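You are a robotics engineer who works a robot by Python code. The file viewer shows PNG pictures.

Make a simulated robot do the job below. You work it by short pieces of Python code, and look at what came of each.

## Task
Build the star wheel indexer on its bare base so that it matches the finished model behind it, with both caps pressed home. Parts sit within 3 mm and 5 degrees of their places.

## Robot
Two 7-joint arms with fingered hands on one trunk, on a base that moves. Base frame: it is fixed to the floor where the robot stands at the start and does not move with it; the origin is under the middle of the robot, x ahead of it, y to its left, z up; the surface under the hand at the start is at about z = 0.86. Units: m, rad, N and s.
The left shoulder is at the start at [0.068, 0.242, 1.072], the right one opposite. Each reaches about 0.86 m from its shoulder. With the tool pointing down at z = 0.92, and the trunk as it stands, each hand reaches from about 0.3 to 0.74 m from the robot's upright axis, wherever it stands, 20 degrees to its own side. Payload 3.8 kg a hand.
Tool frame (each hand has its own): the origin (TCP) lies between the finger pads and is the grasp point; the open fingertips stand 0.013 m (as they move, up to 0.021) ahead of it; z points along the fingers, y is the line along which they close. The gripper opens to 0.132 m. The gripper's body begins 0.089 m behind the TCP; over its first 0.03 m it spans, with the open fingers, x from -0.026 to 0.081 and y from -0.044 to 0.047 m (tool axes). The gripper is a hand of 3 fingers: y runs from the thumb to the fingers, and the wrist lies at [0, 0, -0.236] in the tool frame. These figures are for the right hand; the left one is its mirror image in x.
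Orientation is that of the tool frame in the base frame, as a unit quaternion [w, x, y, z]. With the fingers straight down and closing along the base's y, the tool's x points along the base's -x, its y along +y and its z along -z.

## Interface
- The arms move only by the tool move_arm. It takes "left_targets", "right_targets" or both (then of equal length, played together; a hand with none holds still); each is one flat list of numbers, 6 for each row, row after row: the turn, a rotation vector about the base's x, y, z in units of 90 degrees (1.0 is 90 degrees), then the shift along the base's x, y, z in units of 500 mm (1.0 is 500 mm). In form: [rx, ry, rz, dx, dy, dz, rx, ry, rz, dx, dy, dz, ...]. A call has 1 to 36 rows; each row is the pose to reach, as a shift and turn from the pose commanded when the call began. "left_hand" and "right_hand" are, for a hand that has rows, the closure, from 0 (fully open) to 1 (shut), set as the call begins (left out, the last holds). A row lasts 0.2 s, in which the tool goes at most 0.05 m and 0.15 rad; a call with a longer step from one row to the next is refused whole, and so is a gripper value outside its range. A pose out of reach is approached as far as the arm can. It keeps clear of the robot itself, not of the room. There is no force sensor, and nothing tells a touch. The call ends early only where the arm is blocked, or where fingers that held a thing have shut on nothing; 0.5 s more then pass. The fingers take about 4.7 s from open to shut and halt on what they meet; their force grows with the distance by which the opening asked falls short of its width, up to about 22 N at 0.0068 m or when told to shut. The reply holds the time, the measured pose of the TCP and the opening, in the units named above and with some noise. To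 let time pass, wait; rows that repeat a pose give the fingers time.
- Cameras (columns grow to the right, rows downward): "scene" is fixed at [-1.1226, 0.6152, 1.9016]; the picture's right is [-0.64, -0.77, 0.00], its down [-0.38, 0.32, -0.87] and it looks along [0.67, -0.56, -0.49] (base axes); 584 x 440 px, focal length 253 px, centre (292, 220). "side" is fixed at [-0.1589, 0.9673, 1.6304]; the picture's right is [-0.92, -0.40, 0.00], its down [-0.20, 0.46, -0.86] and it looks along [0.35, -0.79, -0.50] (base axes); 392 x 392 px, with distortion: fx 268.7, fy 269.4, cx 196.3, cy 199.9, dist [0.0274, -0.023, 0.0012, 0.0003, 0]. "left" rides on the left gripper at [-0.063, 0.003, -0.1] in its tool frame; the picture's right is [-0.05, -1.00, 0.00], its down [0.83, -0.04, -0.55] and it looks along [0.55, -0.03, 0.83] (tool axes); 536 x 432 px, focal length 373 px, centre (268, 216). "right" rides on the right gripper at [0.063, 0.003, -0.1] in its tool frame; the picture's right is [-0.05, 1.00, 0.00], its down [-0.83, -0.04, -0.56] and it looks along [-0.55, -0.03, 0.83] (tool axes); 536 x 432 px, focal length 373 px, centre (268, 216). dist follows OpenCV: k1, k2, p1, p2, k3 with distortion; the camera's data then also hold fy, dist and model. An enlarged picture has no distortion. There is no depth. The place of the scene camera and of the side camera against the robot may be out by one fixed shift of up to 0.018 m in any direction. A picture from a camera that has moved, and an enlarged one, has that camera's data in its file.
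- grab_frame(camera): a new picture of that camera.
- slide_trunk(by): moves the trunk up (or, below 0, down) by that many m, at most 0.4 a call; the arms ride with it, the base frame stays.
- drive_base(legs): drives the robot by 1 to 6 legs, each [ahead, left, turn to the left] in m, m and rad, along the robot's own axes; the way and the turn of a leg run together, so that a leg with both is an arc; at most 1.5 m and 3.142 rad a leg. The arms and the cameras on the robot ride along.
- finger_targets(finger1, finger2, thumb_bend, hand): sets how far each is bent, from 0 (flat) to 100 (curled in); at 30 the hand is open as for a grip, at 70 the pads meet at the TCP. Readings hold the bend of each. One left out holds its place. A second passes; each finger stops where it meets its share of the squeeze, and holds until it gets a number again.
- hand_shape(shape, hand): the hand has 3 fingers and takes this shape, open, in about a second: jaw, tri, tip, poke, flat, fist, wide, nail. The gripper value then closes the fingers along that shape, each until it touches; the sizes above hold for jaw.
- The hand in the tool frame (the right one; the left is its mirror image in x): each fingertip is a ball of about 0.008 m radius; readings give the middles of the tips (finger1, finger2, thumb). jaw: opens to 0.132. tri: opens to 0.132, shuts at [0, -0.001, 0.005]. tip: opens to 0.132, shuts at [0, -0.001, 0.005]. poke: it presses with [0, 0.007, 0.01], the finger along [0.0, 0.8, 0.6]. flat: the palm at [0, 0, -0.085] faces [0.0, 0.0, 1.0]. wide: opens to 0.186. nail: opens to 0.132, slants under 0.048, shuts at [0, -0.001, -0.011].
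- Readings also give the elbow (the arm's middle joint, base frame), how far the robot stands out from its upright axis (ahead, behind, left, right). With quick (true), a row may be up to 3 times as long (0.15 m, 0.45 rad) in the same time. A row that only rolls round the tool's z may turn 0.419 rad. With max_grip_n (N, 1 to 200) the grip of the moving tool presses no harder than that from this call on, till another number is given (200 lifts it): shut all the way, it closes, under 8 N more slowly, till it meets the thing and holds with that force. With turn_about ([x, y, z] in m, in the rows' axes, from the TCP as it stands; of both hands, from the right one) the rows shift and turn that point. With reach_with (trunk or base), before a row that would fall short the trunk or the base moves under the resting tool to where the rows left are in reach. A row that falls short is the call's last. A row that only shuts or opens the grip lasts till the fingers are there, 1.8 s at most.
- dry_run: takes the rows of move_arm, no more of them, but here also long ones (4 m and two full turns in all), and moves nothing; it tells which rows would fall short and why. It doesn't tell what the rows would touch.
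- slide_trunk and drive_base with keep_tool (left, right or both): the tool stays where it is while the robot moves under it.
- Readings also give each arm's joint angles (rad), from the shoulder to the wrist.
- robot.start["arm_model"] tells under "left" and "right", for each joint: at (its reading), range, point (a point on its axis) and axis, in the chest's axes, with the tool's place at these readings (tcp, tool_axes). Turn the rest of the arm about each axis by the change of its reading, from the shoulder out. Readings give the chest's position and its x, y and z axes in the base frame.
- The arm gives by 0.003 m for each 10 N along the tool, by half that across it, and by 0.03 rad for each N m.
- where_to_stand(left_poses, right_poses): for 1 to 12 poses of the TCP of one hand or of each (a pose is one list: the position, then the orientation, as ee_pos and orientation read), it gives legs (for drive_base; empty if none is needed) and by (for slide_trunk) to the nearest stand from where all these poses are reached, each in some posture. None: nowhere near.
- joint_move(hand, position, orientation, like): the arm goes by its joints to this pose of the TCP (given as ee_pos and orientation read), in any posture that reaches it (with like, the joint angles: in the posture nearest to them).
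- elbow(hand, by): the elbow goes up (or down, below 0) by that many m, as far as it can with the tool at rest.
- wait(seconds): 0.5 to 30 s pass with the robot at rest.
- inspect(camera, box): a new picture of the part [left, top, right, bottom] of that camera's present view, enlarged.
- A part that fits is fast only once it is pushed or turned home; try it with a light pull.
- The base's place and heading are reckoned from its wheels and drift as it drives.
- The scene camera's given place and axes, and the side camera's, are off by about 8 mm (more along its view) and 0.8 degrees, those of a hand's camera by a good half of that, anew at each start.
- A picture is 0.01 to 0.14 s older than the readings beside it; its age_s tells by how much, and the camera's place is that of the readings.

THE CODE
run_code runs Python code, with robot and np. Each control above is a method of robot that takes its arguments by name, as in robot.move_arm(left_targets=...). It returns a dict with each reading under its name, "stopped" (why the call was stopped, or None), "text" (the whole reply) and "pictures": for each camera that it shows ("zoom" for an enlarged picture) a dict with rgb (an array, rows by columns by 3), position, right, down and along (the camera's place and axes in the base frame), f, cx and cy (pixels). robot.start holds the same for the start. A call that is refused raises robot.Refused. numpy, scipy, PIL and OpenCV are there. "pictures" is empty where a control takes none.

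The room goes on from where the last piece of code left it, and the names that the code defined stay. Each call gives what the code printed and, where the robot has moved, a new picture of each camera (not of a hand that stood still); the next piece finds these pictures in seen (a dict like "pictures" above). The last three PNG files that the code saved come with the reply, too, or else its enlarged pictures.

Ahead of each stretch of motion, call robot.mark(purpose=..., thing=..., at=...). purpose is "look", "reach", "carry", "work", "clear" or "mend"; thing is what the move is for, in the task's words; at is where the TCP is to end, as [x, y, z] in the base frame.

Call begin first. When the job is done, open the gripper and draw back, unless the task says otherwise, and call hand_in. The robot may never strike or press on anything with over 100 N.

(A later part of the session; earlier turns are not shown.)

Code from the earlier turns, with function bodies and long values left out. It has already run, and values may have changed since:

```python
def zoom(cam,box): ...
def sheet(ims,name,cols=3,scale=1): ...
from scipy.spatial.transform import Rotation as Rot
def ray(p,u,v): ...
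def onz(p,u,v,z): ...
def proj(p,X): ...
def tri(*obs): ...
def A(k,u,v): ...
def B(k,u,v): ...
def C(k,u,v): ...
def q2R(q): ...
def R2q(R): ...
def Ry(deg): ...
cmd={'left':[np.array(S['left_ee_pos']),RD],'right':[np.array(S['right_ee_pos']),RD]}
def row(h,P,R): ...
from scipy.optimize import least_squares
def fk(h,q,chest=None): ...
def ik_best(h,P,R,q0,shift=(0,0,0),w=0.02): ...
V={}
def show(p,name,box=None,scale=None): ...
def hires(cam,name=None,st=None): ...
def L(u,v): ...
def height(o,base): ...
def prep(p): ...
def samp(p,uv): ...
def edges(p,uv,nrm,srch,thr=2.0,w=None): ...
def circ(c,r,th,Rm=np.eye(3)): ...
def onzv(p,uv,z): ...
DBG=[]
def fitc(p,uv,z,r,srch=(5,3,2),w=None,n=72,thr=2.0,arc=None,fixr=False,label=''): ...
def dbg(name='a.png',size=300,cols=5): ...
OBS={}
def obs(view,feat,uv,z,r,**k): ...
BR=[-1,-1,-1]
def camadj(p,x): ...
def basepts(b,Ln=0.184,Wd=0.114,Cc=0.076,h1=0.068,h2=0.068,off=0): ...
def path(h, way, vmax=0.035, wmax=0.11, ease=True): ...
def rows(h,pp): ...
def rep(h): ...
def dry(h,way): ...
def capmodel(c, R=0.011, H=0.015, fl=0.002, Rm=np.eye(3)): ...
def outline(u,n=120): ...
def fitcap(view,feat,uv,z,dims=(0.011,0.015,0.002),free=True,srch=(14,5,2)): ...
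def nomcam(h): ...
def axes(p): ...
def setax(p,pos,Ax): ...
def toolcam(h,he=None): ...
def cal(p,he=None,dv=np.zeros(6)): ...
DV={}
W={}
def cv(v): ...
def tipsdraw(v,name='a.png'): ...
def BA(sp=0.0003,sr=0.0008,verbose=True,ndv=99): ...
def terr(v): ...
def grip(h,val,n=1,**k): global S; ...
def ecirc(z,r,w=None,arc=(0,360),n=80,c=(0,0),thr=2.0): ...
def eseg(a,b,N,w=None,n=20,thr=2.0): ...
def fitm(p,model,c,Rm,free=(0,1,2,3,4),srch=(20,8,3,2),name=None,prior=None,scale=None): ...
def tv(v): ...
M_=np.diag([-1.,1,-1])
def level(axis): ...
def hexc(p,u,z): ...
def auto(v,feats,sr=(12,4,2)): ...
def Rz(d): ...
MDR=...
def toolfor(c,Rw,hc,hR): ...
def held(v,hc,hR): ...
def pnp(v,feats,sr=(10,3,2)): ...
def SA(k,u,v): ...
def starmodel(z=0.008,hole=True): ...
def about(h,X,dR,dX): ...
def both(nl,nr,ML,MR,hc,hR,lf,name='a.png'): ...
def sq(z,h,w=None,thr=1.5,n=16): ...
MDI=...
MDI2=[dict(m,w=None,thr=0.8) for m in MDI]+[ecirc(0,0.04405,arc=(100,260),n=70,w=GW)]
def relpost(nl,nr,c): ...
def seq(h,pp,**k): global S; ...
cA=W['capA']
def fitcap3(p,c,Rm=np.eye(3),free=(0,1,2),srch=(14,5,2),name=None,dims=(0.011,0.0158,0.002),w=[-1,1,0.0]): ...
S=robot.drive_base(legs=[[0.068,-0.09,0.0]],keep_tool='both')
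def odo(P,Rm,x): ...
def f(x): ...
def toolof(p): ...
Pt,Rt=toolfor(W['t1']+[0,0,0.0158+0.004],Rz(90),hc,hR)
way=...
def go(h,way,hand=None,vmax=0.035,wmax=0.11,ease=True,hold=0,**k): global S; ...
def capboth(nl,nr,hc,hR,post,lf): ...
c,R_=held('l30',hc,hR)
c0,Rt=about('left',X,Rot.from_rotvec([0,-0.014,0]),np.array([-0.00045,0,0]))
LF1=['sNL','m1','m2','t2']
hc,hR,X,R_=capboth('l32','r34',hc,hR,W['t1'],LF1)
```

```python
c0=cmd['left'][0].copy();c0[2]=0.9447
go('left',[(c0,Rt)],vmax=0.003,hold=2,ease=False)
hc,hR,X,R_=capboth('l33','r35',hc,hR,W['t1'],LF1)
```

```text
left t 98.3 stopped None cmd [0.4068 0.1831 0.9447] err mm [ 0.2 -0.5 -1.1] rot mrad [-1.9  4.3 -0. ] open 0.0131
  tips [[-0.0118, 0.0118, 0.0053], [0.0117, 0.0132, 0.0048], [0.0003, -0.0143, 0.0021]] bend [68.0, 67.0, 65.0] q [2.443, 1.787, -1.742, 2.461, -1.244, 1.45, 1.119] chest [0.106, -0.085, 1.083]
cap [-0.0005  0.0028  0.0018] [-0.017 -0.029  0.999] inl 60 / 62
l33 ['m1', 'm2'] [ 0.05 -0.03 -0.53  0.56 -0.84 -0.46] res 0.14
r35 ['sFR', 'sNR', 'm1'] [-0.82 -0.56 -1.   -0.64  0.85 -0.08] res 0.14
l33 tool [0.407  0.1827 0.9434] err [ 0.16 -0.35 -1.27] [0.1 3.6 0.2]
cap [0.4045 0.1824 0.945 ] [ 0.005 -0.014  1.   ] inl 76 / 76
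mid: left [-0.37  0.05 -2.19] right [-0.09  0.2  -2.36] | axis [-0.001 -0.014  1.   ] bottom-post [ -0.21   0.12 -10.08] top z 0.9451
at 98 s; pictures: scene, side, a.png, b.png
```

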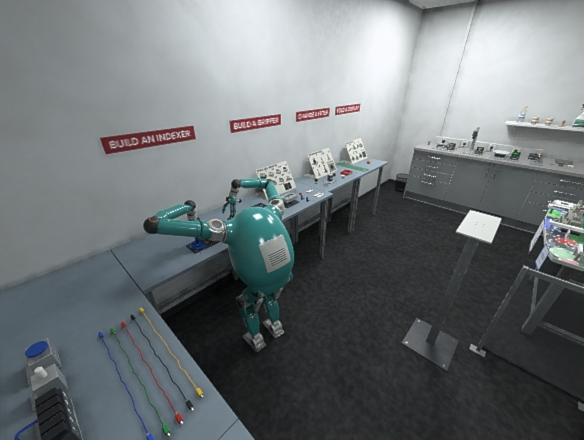

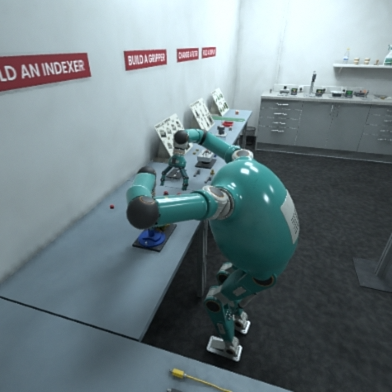

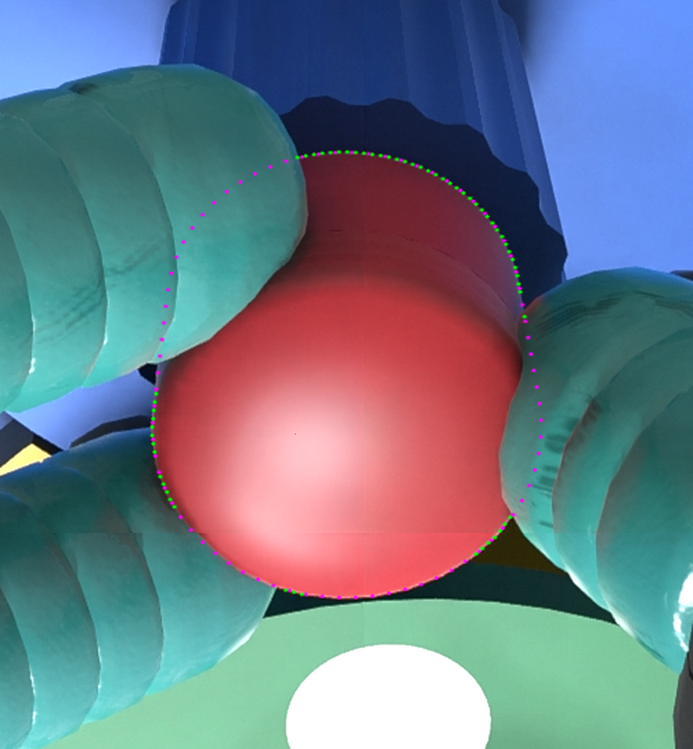

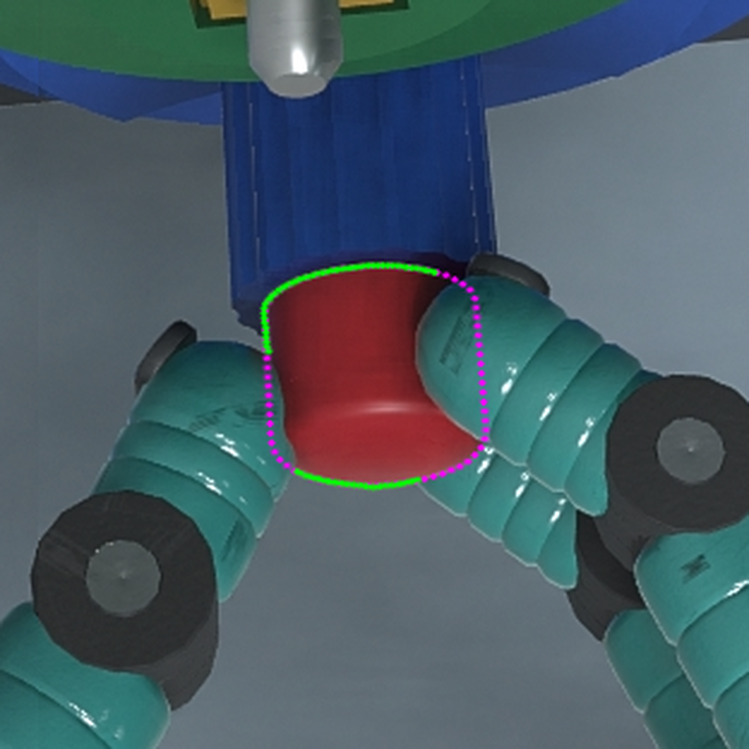

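```python
robot.mark(purpose='clear',thing='first red cap',at=[0.407,0.183,0.975])
grip('left',0.68)
c0=cmd['left'][0].copy()
cA2,_=fitcap3(cv('l28'),cA,free=(0,1));print(cA2-cA)
tgt=np.array([cA[0],cA[1],0.8750])-Ry(90).apply([0,0.003,0])+[-0.001,0.0007,0]
robot.mark(purpose='reach',thing='second red cap',at=[float(x) for x in tgt])
go('left',[(c0+[0,0,0.025],Ry(90)),(c0+[0.03,-0.012,0.036],Ry(90)),(tgt+[-0.12,0.05,0.08],Ry(90)),(tgt+[-0.014,0.006,0.045],Ry(90)),(tgt+[0,0,0.028],Ry(90))],vmax=0.034)
go('left',[(tgt,Ry(90))],vmax=0.014,hold=1)
hires('left','l34');terr('l34')
P,Rm=cv('l34')['tool']
hc0,_=fitcap3(tv('l34'),M_@Rm.T@(cA-P),srch=(30,10,3),name='a.png')
hires('right','r36');pnp('r36',['sFR','sNR','m1'])
fitcap3(cv('r36'),W['t1']+[0,0,0.006],free=(0,2),name='b.png');
```

```text
left t 99.6 stopped None cmd [0.4068 0.1831 0.9447] err mm [ 1.  -0.2  0.2] rot mrad [-1.9  1.4 -0. ] open 0.0439
  tips [[-0.0123, 0.0302, 0.0048], [0.0126, 0.0291, 0.0051], [0.0003, -0.0312, 0.0037]] bend [57.0, 57.0, 57.0] q [2.447, 1.787, -1.74, 2.459, -1.243, 1.45, 1.119] chest [0.106, -0.0854, 1.0831]
cap [0.7467 0.034  0.8756] [0. 0. 1.] inl 146 / 160
[-0.0015  0.0002  0.    ]
left t 103.0 stopped None cmd [0.7502 0.0345 0.903 ] err mm [-3.2 -3.4  0.5] rot mrad [-1.4  1.4 -2.8] open 0.0424
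  tips [[-0.0121, 0.0289, 0.0048], [0.0126, 0.0291, 0.0051], [0.0003, -0.0312, 0.0037]] bend [57.0, 57.0, 57.0] q [2.182, 0.564, -1.751, 0.635, -1.124, 1.504, 0.489] chest [0.1071, -0.0865, 1.0827]
left t 104.2 stopped None cmd [0.7502 0.0345 0.875 ] err mm [-2.1 -0.2  0.5] rot mrad [-2.8  0.   0. ] open 0.0424
  tips [[-0.0121, 0.0289, 0.0048], [0.0126, 0.0291, 0.0051], [0.0003, -0.0312, 0.0037]] bend [57.0, 57.0, 57.0] q [2.143, 0.572, -1.756, 0.668, -1.138, 1.452, 0.501] chest [0.1071, -0.0864, 1.0827]
l34 tool [0.7481 0.0346 0.8758] err [-2.15  0.11  0.77] [ 0.2  0.6 -0.4]
cap [0.0004 0.0018 0.0004] [0. 0. 1.] inl 145 / 159
r36 ['sFR', 'sNR', 'm1'] [-0.79 -0.57 -0.95 -0.61  0.88 -0.14] res 0.14
cap [0.4045 0.1823 0.945 ] [0. 0. 1.] inl 158 / 160
at 104 s; pictures: scene, left, side, a.png, b.png
```

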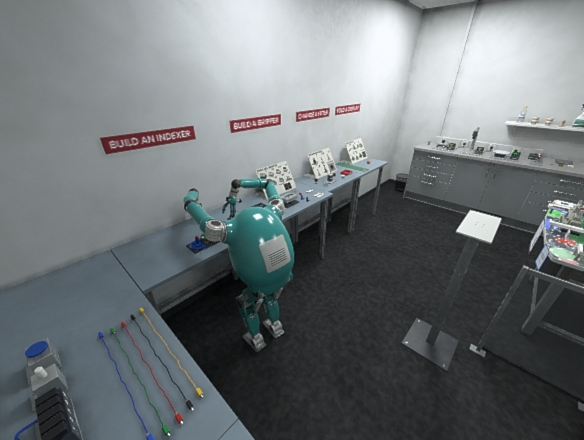

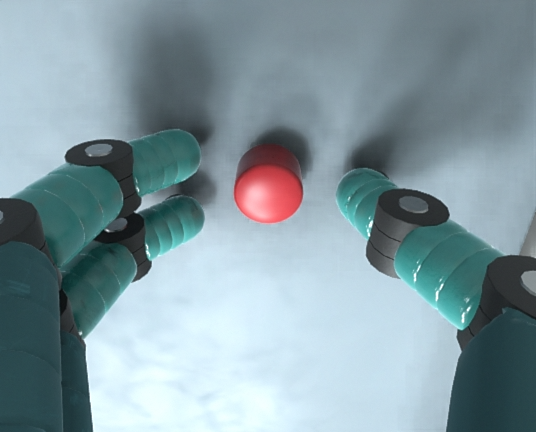

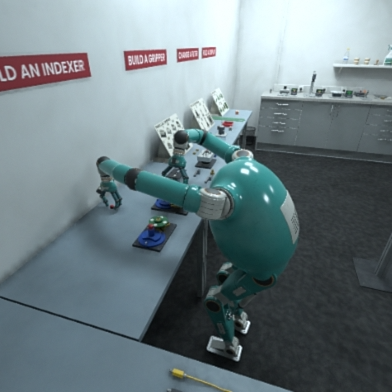

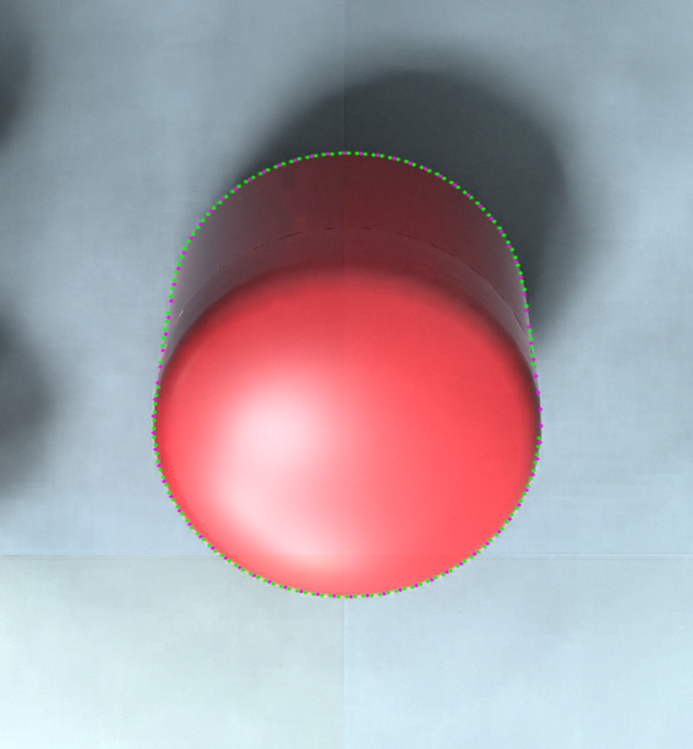

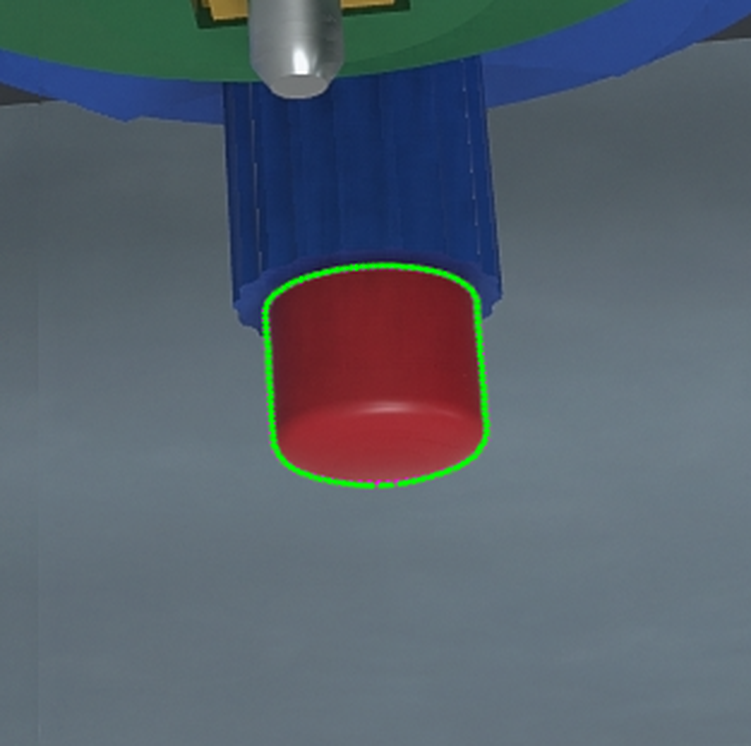

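```python
seq('left',[(cmd['left'][0]+Rz(90)@[0.0005,-0.0008,0.0014],Ry(90))])
grip('left',1.0,max_grip_n=22)
robot.mark(purpose='carry',thing='second red cap',at=[0.416,0.108,0.958])
go('left',[(cmd['left'][0]+[-0.002,0,0.028],Ry(90))],vmax=0.015)
hires('left','l35');terr('l35')
hc,hR=fitcap3(tv('l35'),[0,0.003,0.0005],srch=(30,10,3))
hc,hR=fitcap3(tv('l35'),hc,free=(0,1,2,3,4),srch=(6,3),name='a.png')
assert np.linalg.norm(hc-[0,0.003,0])<0.004 and hR[2,2]>0.995
Pt,Rt=toolfor(W['t2']+[0,0,0.0158+0.004],Rz(90),hc,hR);print(Pt)
Rt=Rot.from_rotvec([0,-0.008,0])*Rt
c0=cmd['left'][0]
way=[(c0+[-0.045,0.01,0.028],Ry(90)),(c0+[-0.17,0.038,0.068],Ry(90)),(Pt+[0.022,-0.004,0.021],Rt),(Pt+[0,0,0.011],Rt),(Pt,Rt)]
go('left',way,vmax=0.032,hold=1)
LF2=['m1','m2','m3','sFR','sNR']
hc,hR,X,R_=capboth('l36','r37',hc,hR,W['t2'],LF2)
```

```text
left t 104.6 stopped None cmd [0.751  0.035  0.8764] err mm [-1.6 -0.3  0.4] rot mrad [-2.8  0.   0. ] open 0.0424
  tips [[-0.0121, 0.0289, 0.0048], [0.0126, 0.0291, 0.0051], [0.0003, -0.0312, 0.0037]] bend [57.0, 57.0, 57.0] q [2.143, 0.571, -1.754, 0.661, -1.136, 1.456, 0.496] chest [0.1071, -0.0864, 1.0827]
left t 106.5 stopped None cmd [0.751  0.035  0.8764] err mm [-1.6 -0.6  0.5] rot mrad [-2.8  0.   0. ] open 0.013
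  tips [[-0.0124, 0.0135, 0.0049], [0.0114, 0.0161, 0.0046], [-0.0004, -0.0126, 0.003]] bend [66.0, 66.0, 67.0] q [2.143, 0.571, -1.754, 0.661, -1.136, 1.456, 0.496] chest [0.1071, -0.0865, 1.0827]
left t 107.8 stopped None cmd [0.749  0.035  0.9044] err mm [-0.8  0.8  0.7] rot mrad [-2.8  0.   0. ] open 0.0126
  tips [[-0.0124, 0.0135, 0.0049], [0.0114, 0.0161, 0.0046], [-0.0004, -0.0126, 0.003]] bend [66.0, 66.0, 67.0] q [2.183, 0.579, -1.744, 0.648, -1.131, 1.504, 0.489] chest [0.1071, -0.0864, 1.0827]
l35 tool [0.7484 0.0358 0.9049] err [-0.62  0.81  0.49] [-0.2 -0.7 -0.1]
cap [-0.0009  0.0053 -0.0001] [0. 0. 1.] inl 80 / 82
cap [-0.0009  0.0053 -0.0001] [ 0. -0.  1.] inl 80 / 82
[0.4187 0.1085 0.9592]
left t 110.8 stopped None cmd [0.4187 0.1085 0.9592] err mm [-1.8  0.2  0.2] rot mrad [1.4 0.9 0. ] open 0.0126
  tips [[-0.0124, 0.0135, 0.0049], [0.0114, 0.0161, 0.0046], [-0.0004, -0.0126, 0.003]] bend [66.0, 66.0, 67.0] q [2.578, 1.487, -1.794, 2.388, -1.141, 1.367, 1.314] chest [0.1076, -0.0876, 1.0813]
cap [-0.0003  0.0052  0.0004] [ 0.026 -0.009  1.   ] inl 45 / 47
l36 [] [0. 0. 0. 0. 0. 0.] res None
r37 ['sFR', 'sNR', 'm1'] [-0.91 -0.51 -0.85 -0.55  0.87 -0.08] res 0.13
l36 tool [0.4174 0.1079 0.9584] err [-1.23 -0.54 -0.84] [1.8 0.9 0.6]
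cap [0.4127 0.1056 0.9611] [-0.012 -0.004  1.   ] inl 74 / 74
mid: left [-1.16 -0.16 11.42] right [-0.51 -1.92 13.78] | axis [0.001 0.024 1.   ] bottom-post [-0.89  0.39  4.89] top z 0.9600
at 111 s; pictures: scene, left, side, a.png, b.png
```

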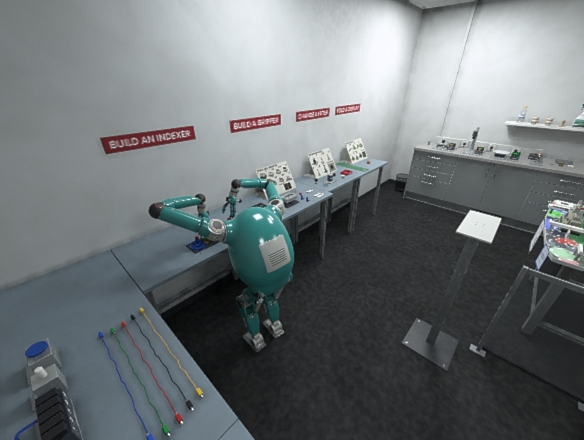

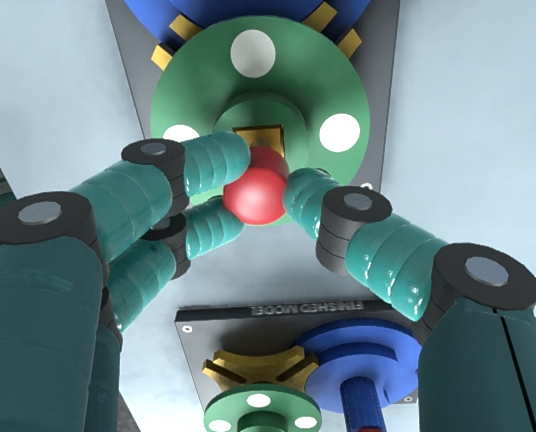

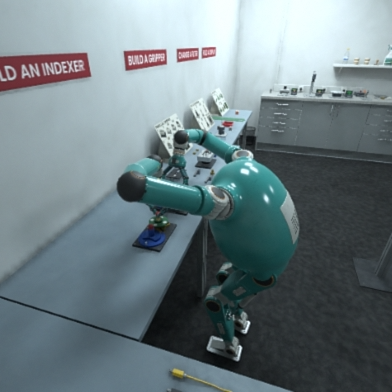

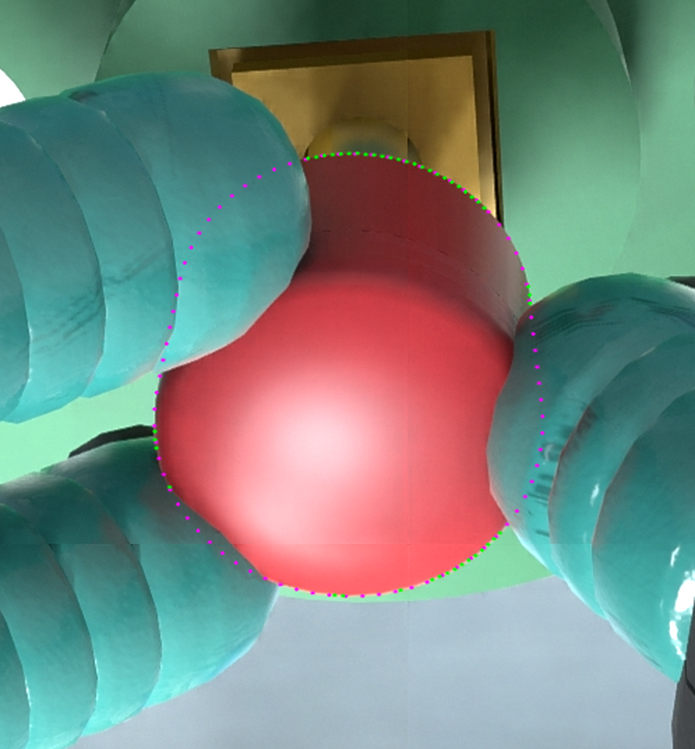

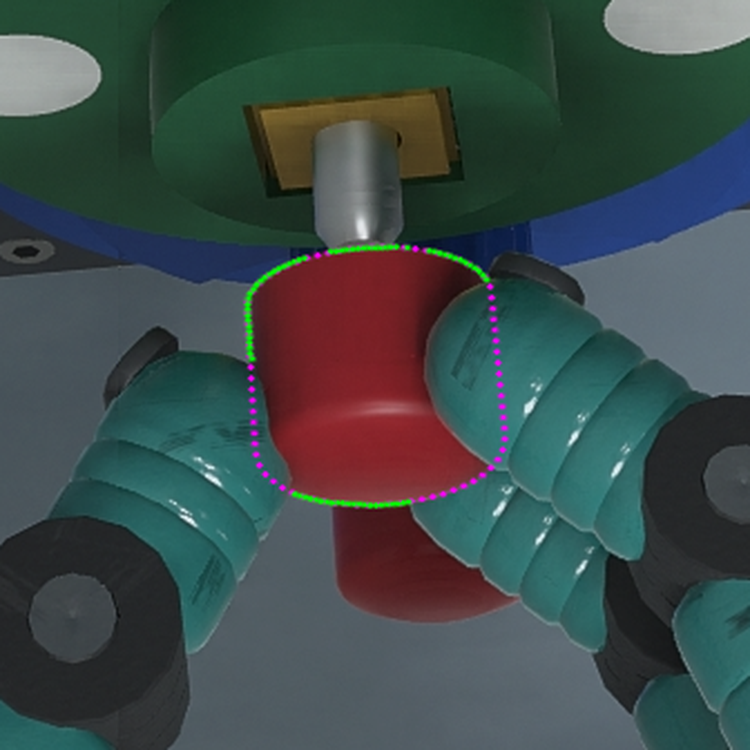

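```python
for k,uv in dict(m2=(187,329),m3=(408,399)).items():
    obs('l36',k,np.array(uv)*4+1,0.872,0.0038,w=BR,srch=(8,4,2));OBS['l36',k]=hexc(cv('l36'),OBS['l36',k],0.8723)
def f(x):
    p=cal(V['l36'],None,x)
    return np.concatenate([(proj(p,W[k])-OBS['l36',k])/0.35 for k in('m2','m3')]+[x/np.r_[[0.0005]*3,[0.001]*3]])
DV['l36']=least_squares(f,np.zeros(6),x_scale=1e-3).x;print(DV['l36']*1000);DBG.clear()
dR_,_=fitm(cv('r36'),MDI2,[0.4132,0.1075,0.9127],Rz(96.4),free=(0,1,5),srch=(5,3,2))
dL_,_=fitm(cv('l36'),MDI[:6],[0.4132,0.1075,0.9127],Rz(96.4),free=(0,1,5),srch=(15,5,3,2),name='a.png')
hc,hR=fitcap3(tv('l36'),hc,srch=(8,3))
c,R_=held('l36',hc,hR);c2,R2=fitcap3(cv('r37'),c,R_,srch=(8,4,2))
Xm,_=tri((cv('l36'),*proj(cv('l36'),c-[0,0,0.008])),(cv('r37'),*proj(cv('r37'),c2-[0,0,0.008])));X=Xm-R_[:,2]*0.0078
print(R_[:,2],(X-W['t2'])*1000,_)
```

```text
l36 m2 [ 749.8 1316.7] [ 0.3668 -0.0597  0.872 ] r 3.65 inl 1.00
l36 m3 [1633.5 1597.3] [ 0.5588 -0.1465  0.872 ] r 3.69 inl 1.00
[ 0.5301 -1.4121  2.0659 -2.8079 -1.5822 -0.5743]
fit [0.4132 0.1071 0.9127] axis [0. 0. 1.] yaw 96.32 inl 429 / 453 [132, 82, 7, 36, 36, 36, 5, 9, 2, 16, 68]
fit [0.4128 0.1081 0.9127] axis [0. 0. 1.] yaw 96.56 inl 118 / 201 [40, 31, 5, 4, 6, 32]
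cap [-0.0008  0.0053  0.0001] [0. 0. 1.] inl 45 / 47
cap [0.4128 0.105  0.9614] [-0.009  0.001  1.   ] inl 74 / 74
[-0.0087  0.001   1.    ] [-0.5794 -1.5555  5.8237] [0.0, 0.0]
at 111 s; pictures: a.png
```

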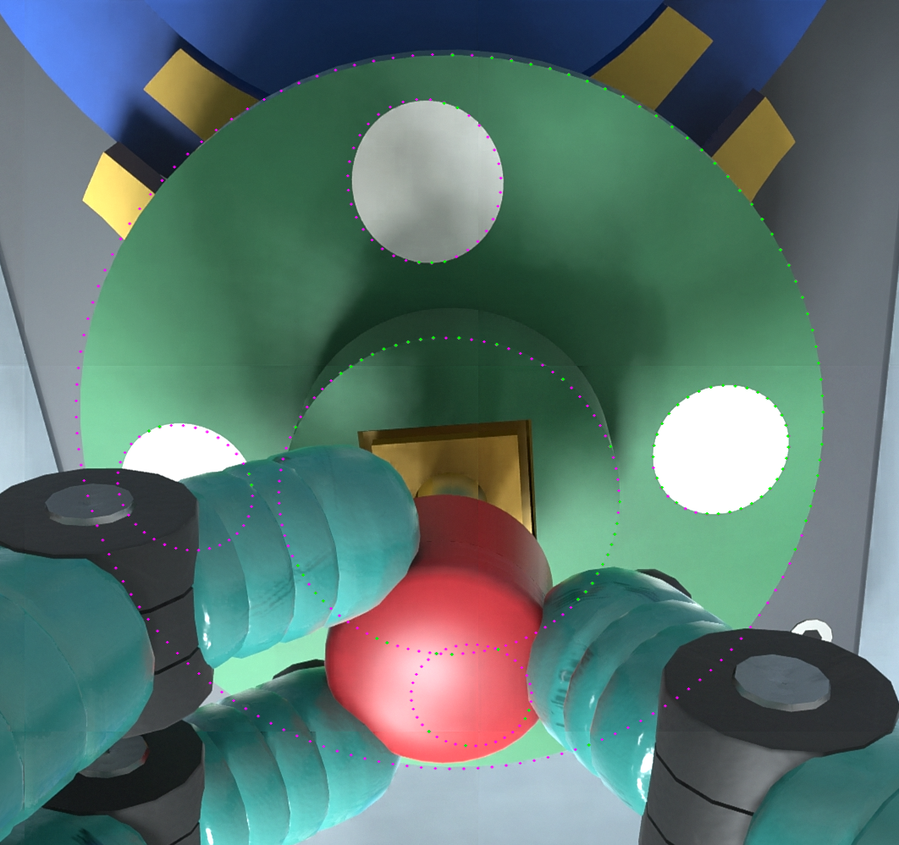

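```python
dW,RW=fitm(cv('r36'),MDI2,[0.4132,0.1072,0.9127],Rz(96.35),free=range(6),srch=(4,3,2))
dL_,RL=fitm(cv('l36'),MDI[:6],dL_,Rz(96.4),free=range(6),srch=(10,5,3,2),name='a.png')
PT=circ([0,0,0.005],0.04,np.radians([0,60,120,240,300]))
uo=proj(cv('l36'),PT@RL.T+dL_)
def f(x):
    p=cal(V['l36'],None,x[:6])
    return np.concatenate([(proj(p,W[k])-OBS['l36',k])/0.35 for k in('m2','m3')]+[((proj(p,PT@RW.T+dW+x[6:])-uo)/0.5).ravel(),x/np.r_[[0.001]*3,[0.002]*3,0.0001,0.0004,0.0002]])
s=least_squares(f,np.zeros(9),x_scale=1e-3);DV['l36']=s.x[:6];print(s.x*1000,s.fun.round(1))
c,R_=held('l36',hc,hR)
Xm,_=tri((cv('l36'),*proj(cv('l36'),c-[0,0,0.008])),(cv('r37'),*proj(cv('r37'),c2-[0,0,0.008])));X=Xm-R_[:,2]*0.0078
print(R_[:,2],(X-W['t2'])*1000,(c-R_[:,2]*0.0158-W['t2'])*1000,_)
```

```text
fit [0.4132 0.1072 0.9127] axis [-0. -0.  1.] yaw 96.31 inl 427 / 451 [132, 82, 5, 36, 36, 36, 5, 9, 2, 16, 68]
fit [0.413  0.1079 0.9118] axis [0.001 0.003 1.   ] yaw 96.37 inl 241 / 273 [93, 56, 36, 15, 5, 36]
[ 0.721  -1.5574  2.7826  0.1328 -2.3094 -1.6363 -0.02    0.7307 -0.155 ] [-0.2 -0.3  0.2  0.2 -0.  -0.  -0.1  0.  -0.   0.   0.1  0.1  0.2  0.1  0.7 -1.6  2.8  0.1 -1.2 -0.8 -0.2  1.8 -0.8]
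[-0.0094 -0.0019  1.    ] [-0.4717 -1.9728  6.015 ] [-0.3571 -1.9222  6.0745] [0.0, 0.0]
at 111 s; pictures: a.png
```

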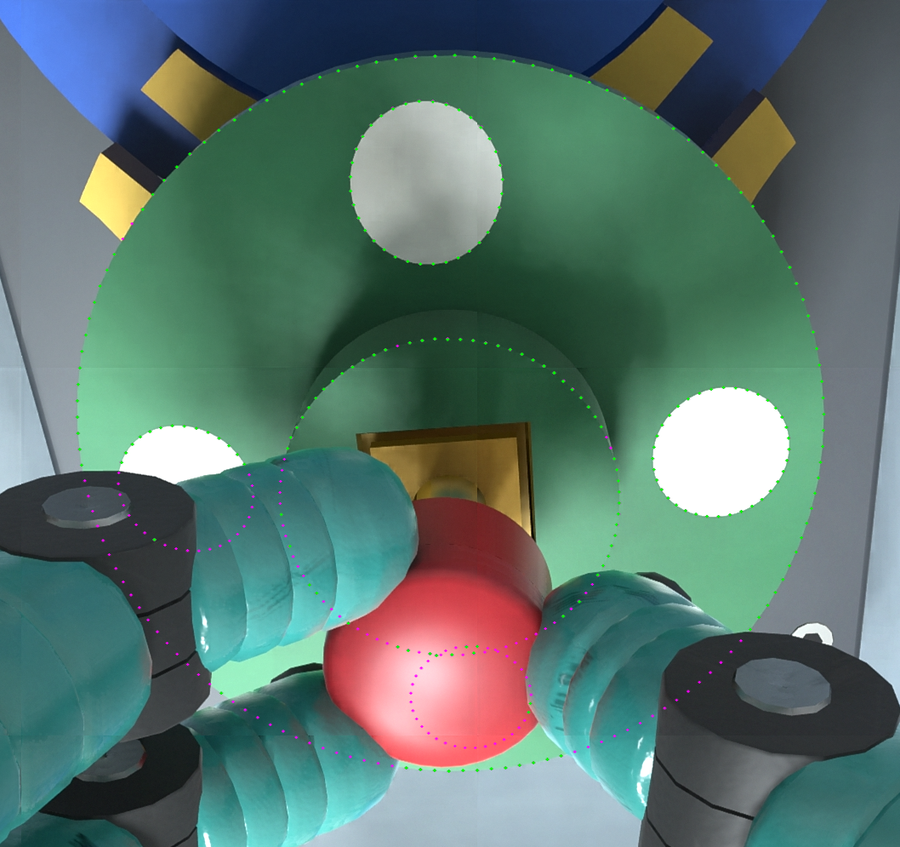

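```python
for k in('m2','m3'): del OBS['l36',k]
S=robot.wait(seconds=0.5);rep('left')
def cap2(nl,nr,hc):
    hires('left',nl);hires('right',nr)
    pnp(nr,['sFR','sNR','m1']);pnp(nl,['m2','m3'],sr=(12,4,2))
    dL_,RL=fitm(cv(nl),MDI[:6],dW,RW,free=range(6),srch=(20,8,3,2))
    uo=proj(cv(nl),PT@RL.T+dL_);ks=[k for k in('m2','m3') if (nl,k) in OBS]
    def f(x):
        p=cal(V[nl],None,x[:6])
        return np.concatenate([(proj(p,W[k])-OBS[nl,k])/0.35 for k in ks]+[((proj(p,PT@RW.T+dW+[0,0.0005,0]+x[6:])-uo)/0.5).ravel(),x/np.r_[[0.001]*3,[0.002]*3,0.0001,0.0004,0.0002]])
    s=least_squares(f,np.zeros(9),x_scale=1e-3);DV[nl]=s.x[:6];print((s.x*1000).round(2));terr(nl)
    hc,hR=fitcap3(tv(nl),hc,srch=(20,8,3),name='a.png')
    c,R_=held(nl,hc,hR);c2,R2=fitcap3(cv(nr),c,R_,free=(0,1,2,3,4),srch=(10,4,2),name='b.png')
    Xm,_=tri((cv(nl),*proj(cv(nl),c-R_[:,2]*0.008)),(cv(nr),*proj(cv(nr),c2-R2[:,2]*0.008)));X=Xm-R2[:,2]*0.0078
    print('axis',R2[:,2],'bottom-post',((X-W['t2'])*1000).round(2),'top z %.4f'%(Xm[2]+0.008))
    return hc,X,R2
hc,X,R_=cap2('l37','r38',hc)
```

```text
left t 111.3 stopped None cmd [0.4187 0.1085 0.9592] err mm [-1.5  0.1  0.5] rot mrad [-0.   2.4 -0. ] open 0.0126
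  tips [[-0.0124, 0.0135, 0.0049], [0.0114, 0.0161, 0.0046], [-0.0004, -0.0126, 0.003]] bend [66.0, 66.0, 67.0] q [2.578, 1.487, -1.794, 2.386, -1.141, 1.367, 1.312] chest [0.1076, -0.0876, 1.0813]
r38 ['sFR', 'sNR', 'm1'] [-0.78 -0.55 -0.88 -0.59  0.81 -0.08] res 0.13
l37 ['m2', 'm3'] [ 0.21 -1.28  0.27 -0.64 -0.35 -0.55] res 0.11
fit [0.413  0.1079 0.9121] axis [-0.     0.001  1.   ] yaw 96.36 inl 232 / 259 [95, 44, 36, 14, 7, 36]
[ 0.39 -1.31  0.71  1.   -0.48 -1.37 -0.    0.3  -0.1 ]
l37 tool [0.4182 0.1066 0.9594] err [-0.5  -1.92  0.13] [ 1.9  1.2 -0.8]
cap [-0.0008  0.0053  0.0001] [0. 0. 1.] inl 49 / 53
cap [0.4128 0.1054 0.9593] [-0.007  0.001  1.   ] inl 77 / 77
axis [-0.0067  0.0014  1.    ] bottom-post [-0.44 -1.91  4.05] top z 0.9592
at 111 s; pictures: scene, side, a.png, b.png
```

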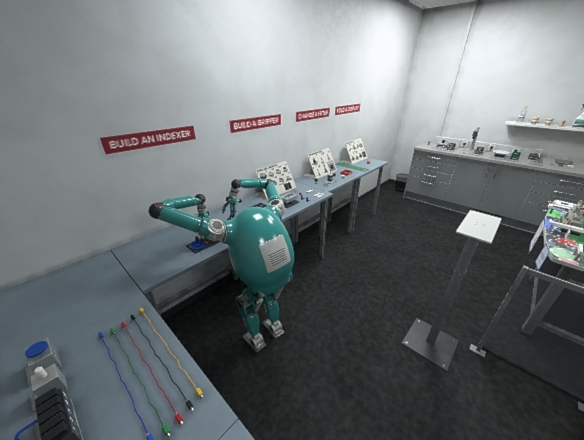

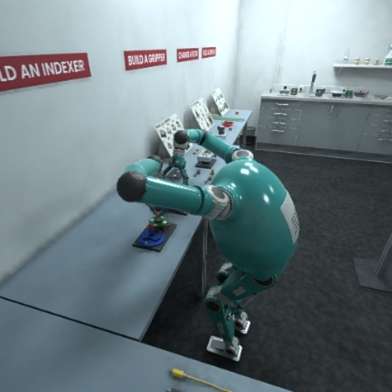

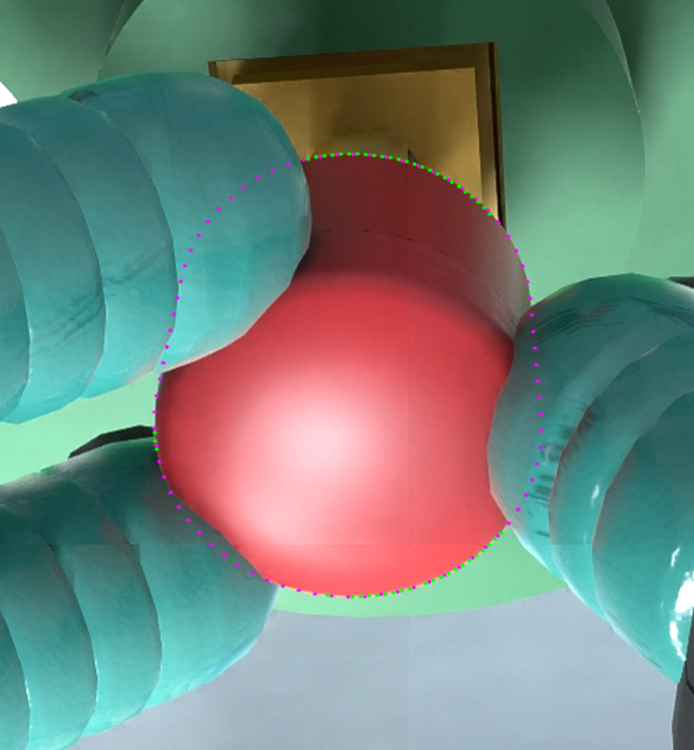

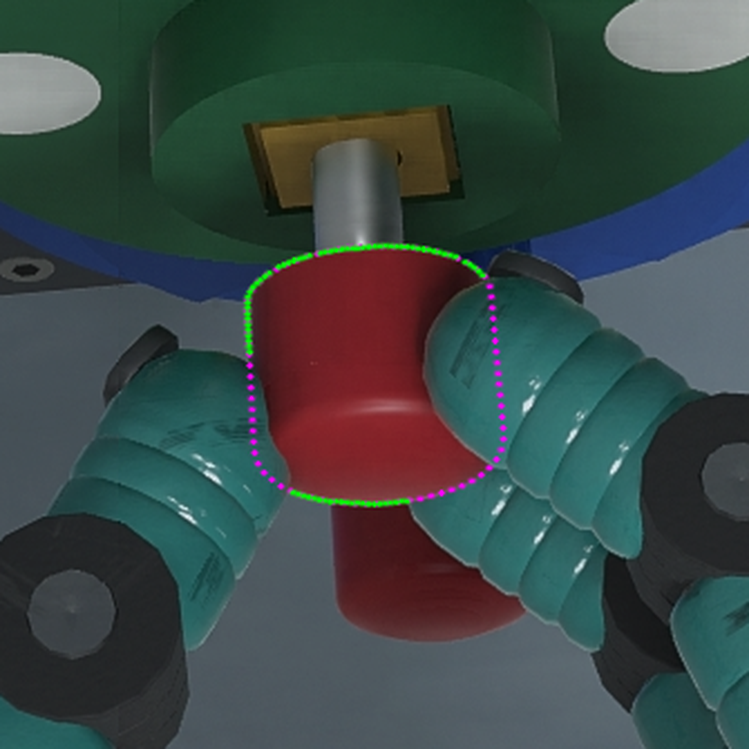

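```python
c0,Rt=about('left',X,Rot.from_rotvec([0,0.005,0]),np.array([0.0004,0.00175,0]))
seq('left',[(c0+[0,0,z],Rt) for z in(-0.0015,-0.003,-0.003,-0.003)])
hc,X,R_=cap2('l38','r39',hc)
d=X-W['t2']
assert np.hypot(*d[:2])<0.0011
robot.mark(purpose='work',thing='second red cap',at=[0.419,0.11,0.944])
c0=cmd['left'][0]-[0.7*d[0],0.7*d[1],0]
go('left',[(c0+[0,0,-0.001],Rt),(c0+[0,0,-d[2]-0.0108],Rt)],vmax=0.003,hold=1)
hc,X,R_=cap2('l39','r40',hc)
```

```text
left t 112.2 stopped None cmd [0.4191 0.1102 0.9562] err mm [-0.2 -0.7  0.1] rot mrad [-0.  -2.6 -0. ] open 0.0126
  tips [[-0.0124, 0.0135, 0.0049], [0.0114, 0.0161, 0.0046], [-0.0004, -0.0126, 0.003]] bend [66.0, 66.0, 67.0] q [2.567, 1.491, -1.798, 2.388, -1.154, 1.361, 1.311] chest [0.1075, -0.0876, 1.0813]
r39 ['sFR', 'sNR', 'm1'] [-0.81 -0.58 -0.93 -0.57  0.86 -0.13] res 0.12
l38 ['m2', 'm3'] [ 0.27 -1.46 -0.71  0.21 -0.06 -0.85] res 0.21
fit [0.4133 0.1082 0.9124] axis [0.001 0.001 1.   ] yaw 96.28 inl 237 / 261 [90, 50, 35, 10, 16, 36]
[ 0.13 -1.72 -0.56  1.45 -0.92 -0.53  0.01  0.36 -0.08]
l38 tool [0.419  0.1082 0.9556] err [-0.12 -2.02 -0.66] [ 1.9 -3.8 -0.7]
cap [-0.0008  0.0053 -0.0002] [0. 0. 1.] inl 55 / 56
cap [0.4136 0.1073 0.9553] [-0.007 -0.003  1.   ] inl 82 / 82
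axis [-0.0066 -0.0032  1.    ] bottom-post [ 0.42 -0.19  0.18] top z 0.9553
left t 113.7 stopped None cmd [0.4188 0.1104 0.9452] err mm [-0.3  0.1  1.7] rot mrad [-0.  -2.6 -0. ] open 0.0126
  tips [[-0.0124, 0.0135, 0.0049], [0.0114, 0.0161, 0.0046], [-0.0004, -0.0126, 0.003]] bend [67.0, 66.0, 67.0] q [2.545, 1.489, -1.806, 2.402, -1.183, 1.342, 1.321] chest [0.1074, -0.0877, 1.0814]
r40 ['sFR', 'sNR', 'm1'] [-0.86 -0.5  -0.87 -0.57  0.81 -0.05] res 0.13
l39 ['m2', 'm3'] [ 0.64 -1.21 -0.27 -0.4  -1.11 -1.08] res 0.2
fit [0.4132 0.1081 0.9123] axis [0.001 0.001 1.   ] yaw 96.31 inl 236 / 262 [91, 49, 34, 1, 25, 36]
[ 0.64 -1.36 -0.01  1.02 -1.79 -1.27 -0.01  0.32 -0.1 ]
l39 tool [0.4184 0.1088 0.9461] err [-0.43 -1.56  0.82] [ 1.4 -5.1 -0. ]
cap [-0.0009  0.0052  0.0001] [0. 0. 1.] inl 66 / 69
cap [0.4132 0.1073 0.9464] [ 0.006 -0.003  1.   ] inl 79 / 79
axis [ 0.0061 -0.0032  1.    ] bottom-post [-0.22  0.32 -9.02] top z 0.9461
at 114 s; pictures: scene, left, side, a.png, b.png
```

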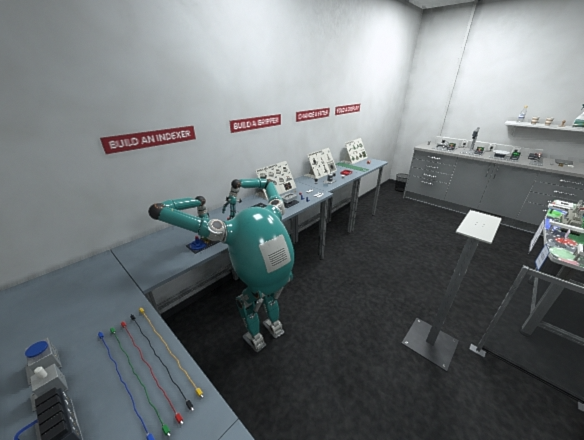

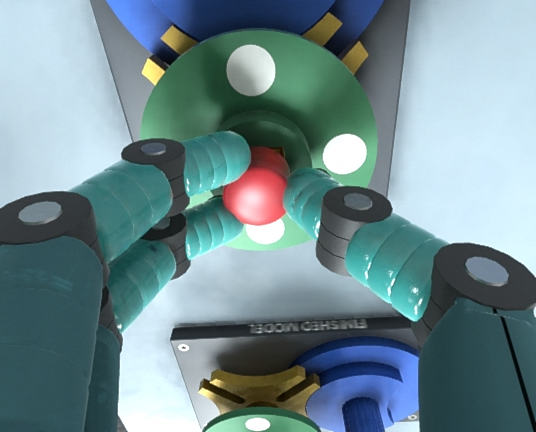

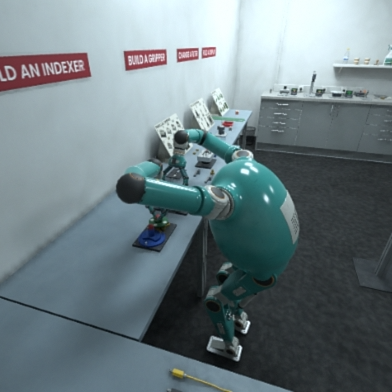

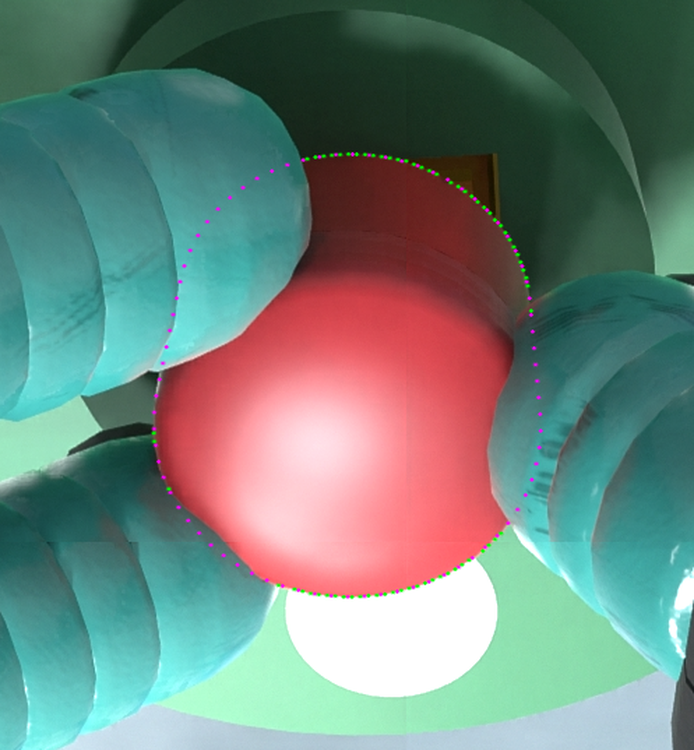

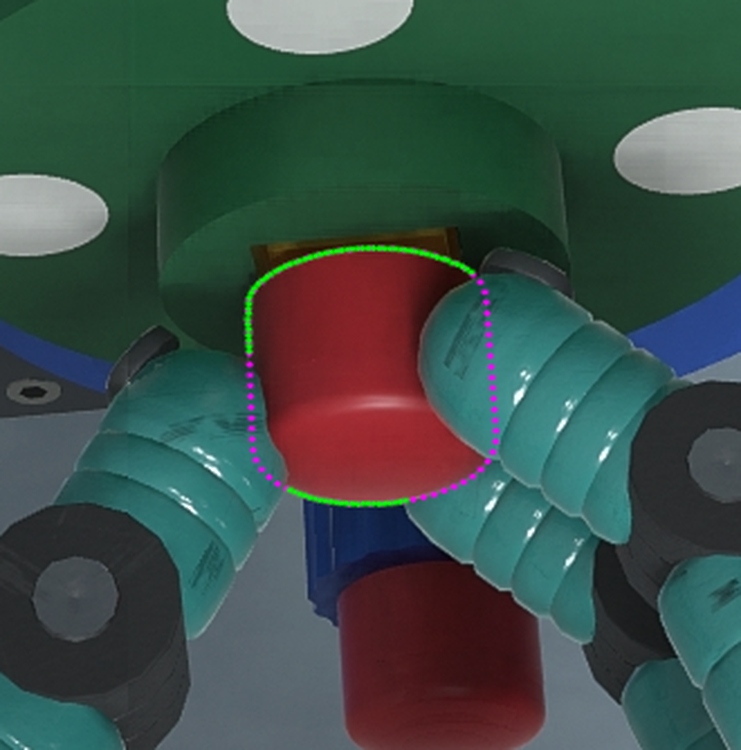

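```python
c1=cmd['left'][0].copy()
go('left',[(c1+[0,0,-0.006],Rt)],vmax=0.002,hold=1,ease=False)
hc,X,R_=cap2('l40','r41',hc)
assert X[2]-W['t2'][2]<-0.0098
go('left',[(c1+[0,0,0.0024],Rt)],vmax=0.003,hold=2,ease=False)
hc,X,R_=cap2('l41','r42',hc)
```

```text
left t 114.8 stopped None cmd [0.4188 0.1104 0.9392] err mm [-0.7 -1.2  5.2] rot mrad [-2.8 -8.3 -0. ] open 0.0127
  tips [[-0.0124, 0.0135, 0.0049], [0.0114, 0.0161, 0.0046], [-0.0005, -0.0132, 0.003]] bend [67.0, 66.0, 67.0] q [2.538, 1.492, -1.806, 2.405, -1.192, 1.337, 1.321] chest [0.1064, -0.0876, 1.0811]
r41 ['sFR', 'sNR', 'm1'] [-0.78 -0.57 -0.85 -0.5   0.79 -0.13] res 0.08
l40 ['m2', 'm3'] [-0.31 -0.41 -0.32  0.08 -0.05 -0.99] res 0.12
fit [0.4133 0.1081 0.9123] axis [0.    0.001 1.   ] yaw 96.29 inl 226 / 250 [90, 40, 35, 0, 25, 36]
[-0.43 -0.6  -0.07  1.56 -0.86 -0.75 -0.    0.31 -0.11]
l40 tool [0.4185 0.1087 0.9441] err [-0.35 -1.68  4.89] [-0.5 -7.2 -0.2]
cap [-0.0011  0.0051  0.0009] [0. 0. 1.] inl 67 / 77
cap [0.4133 0.1065 0.9455] [ 0.001 -0.003  1.   ] inl 76 / 76
axis [ 0.0005 -0.0033  1.    ] bottom-post [ -0.01   0.01 -10.15] top z 0.9450
left t 115.9 stopped None cmd [0.4188 0.1104 0.9476] err mm [-0.7 -0.8 -0.1] rot mrad [-1.4 -4.1 -0. ] open 0.0127
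  tips [[-0.0124, 0.0138, 0.0048], [0.0124, 0.0153, 0.0044], [-0.0004, -0.0129, 0.0042]] bend [67.0, 66.0, 67.0] q [2.541, 1.492, -1.799, 2.405, -1.183, 1.344, 1.323] chest [0.107, -0.0868, 1.0816]
r42 ['sFR', 'sNR', 'm1'] [-0.76 -0.5  -1.04 -0.6   0.95 -0.21] res 0.16
l41 ['m2', 'm3'] [-0.26 -0.81 -0.56  0.38  0.44 -0.84] res 0.16
fit [0.4132 0.1081 0.9125] axis [-0. -0.  1.] yaw 96.29 inl 230 / 261 [90, 45, 34, 1, 24, 36]
[-0.29 -0.94 -0.48  0.96  0.19 -0.74 -0.02  0.28 -0.06]
l41 tool [0.4181 0.1087 0.9457] err [-0.72 -1.65 -1.95] [ 1.  -4.4  0.2]
cap [-0.0011  0.0048 -0.0006] [0. 0. 1.] inl 63 / 71
cap [0.4133 0.1079 0.9448] [-0.003 -0.015  1.   ] inl 81 / 81
axis [-0.0033 -0.0149  0.9999] bottom-post [  0.02   0.06 -10.12] top z 0.9450
at 116 s; pictures: scene, side, a.png, b.png
```

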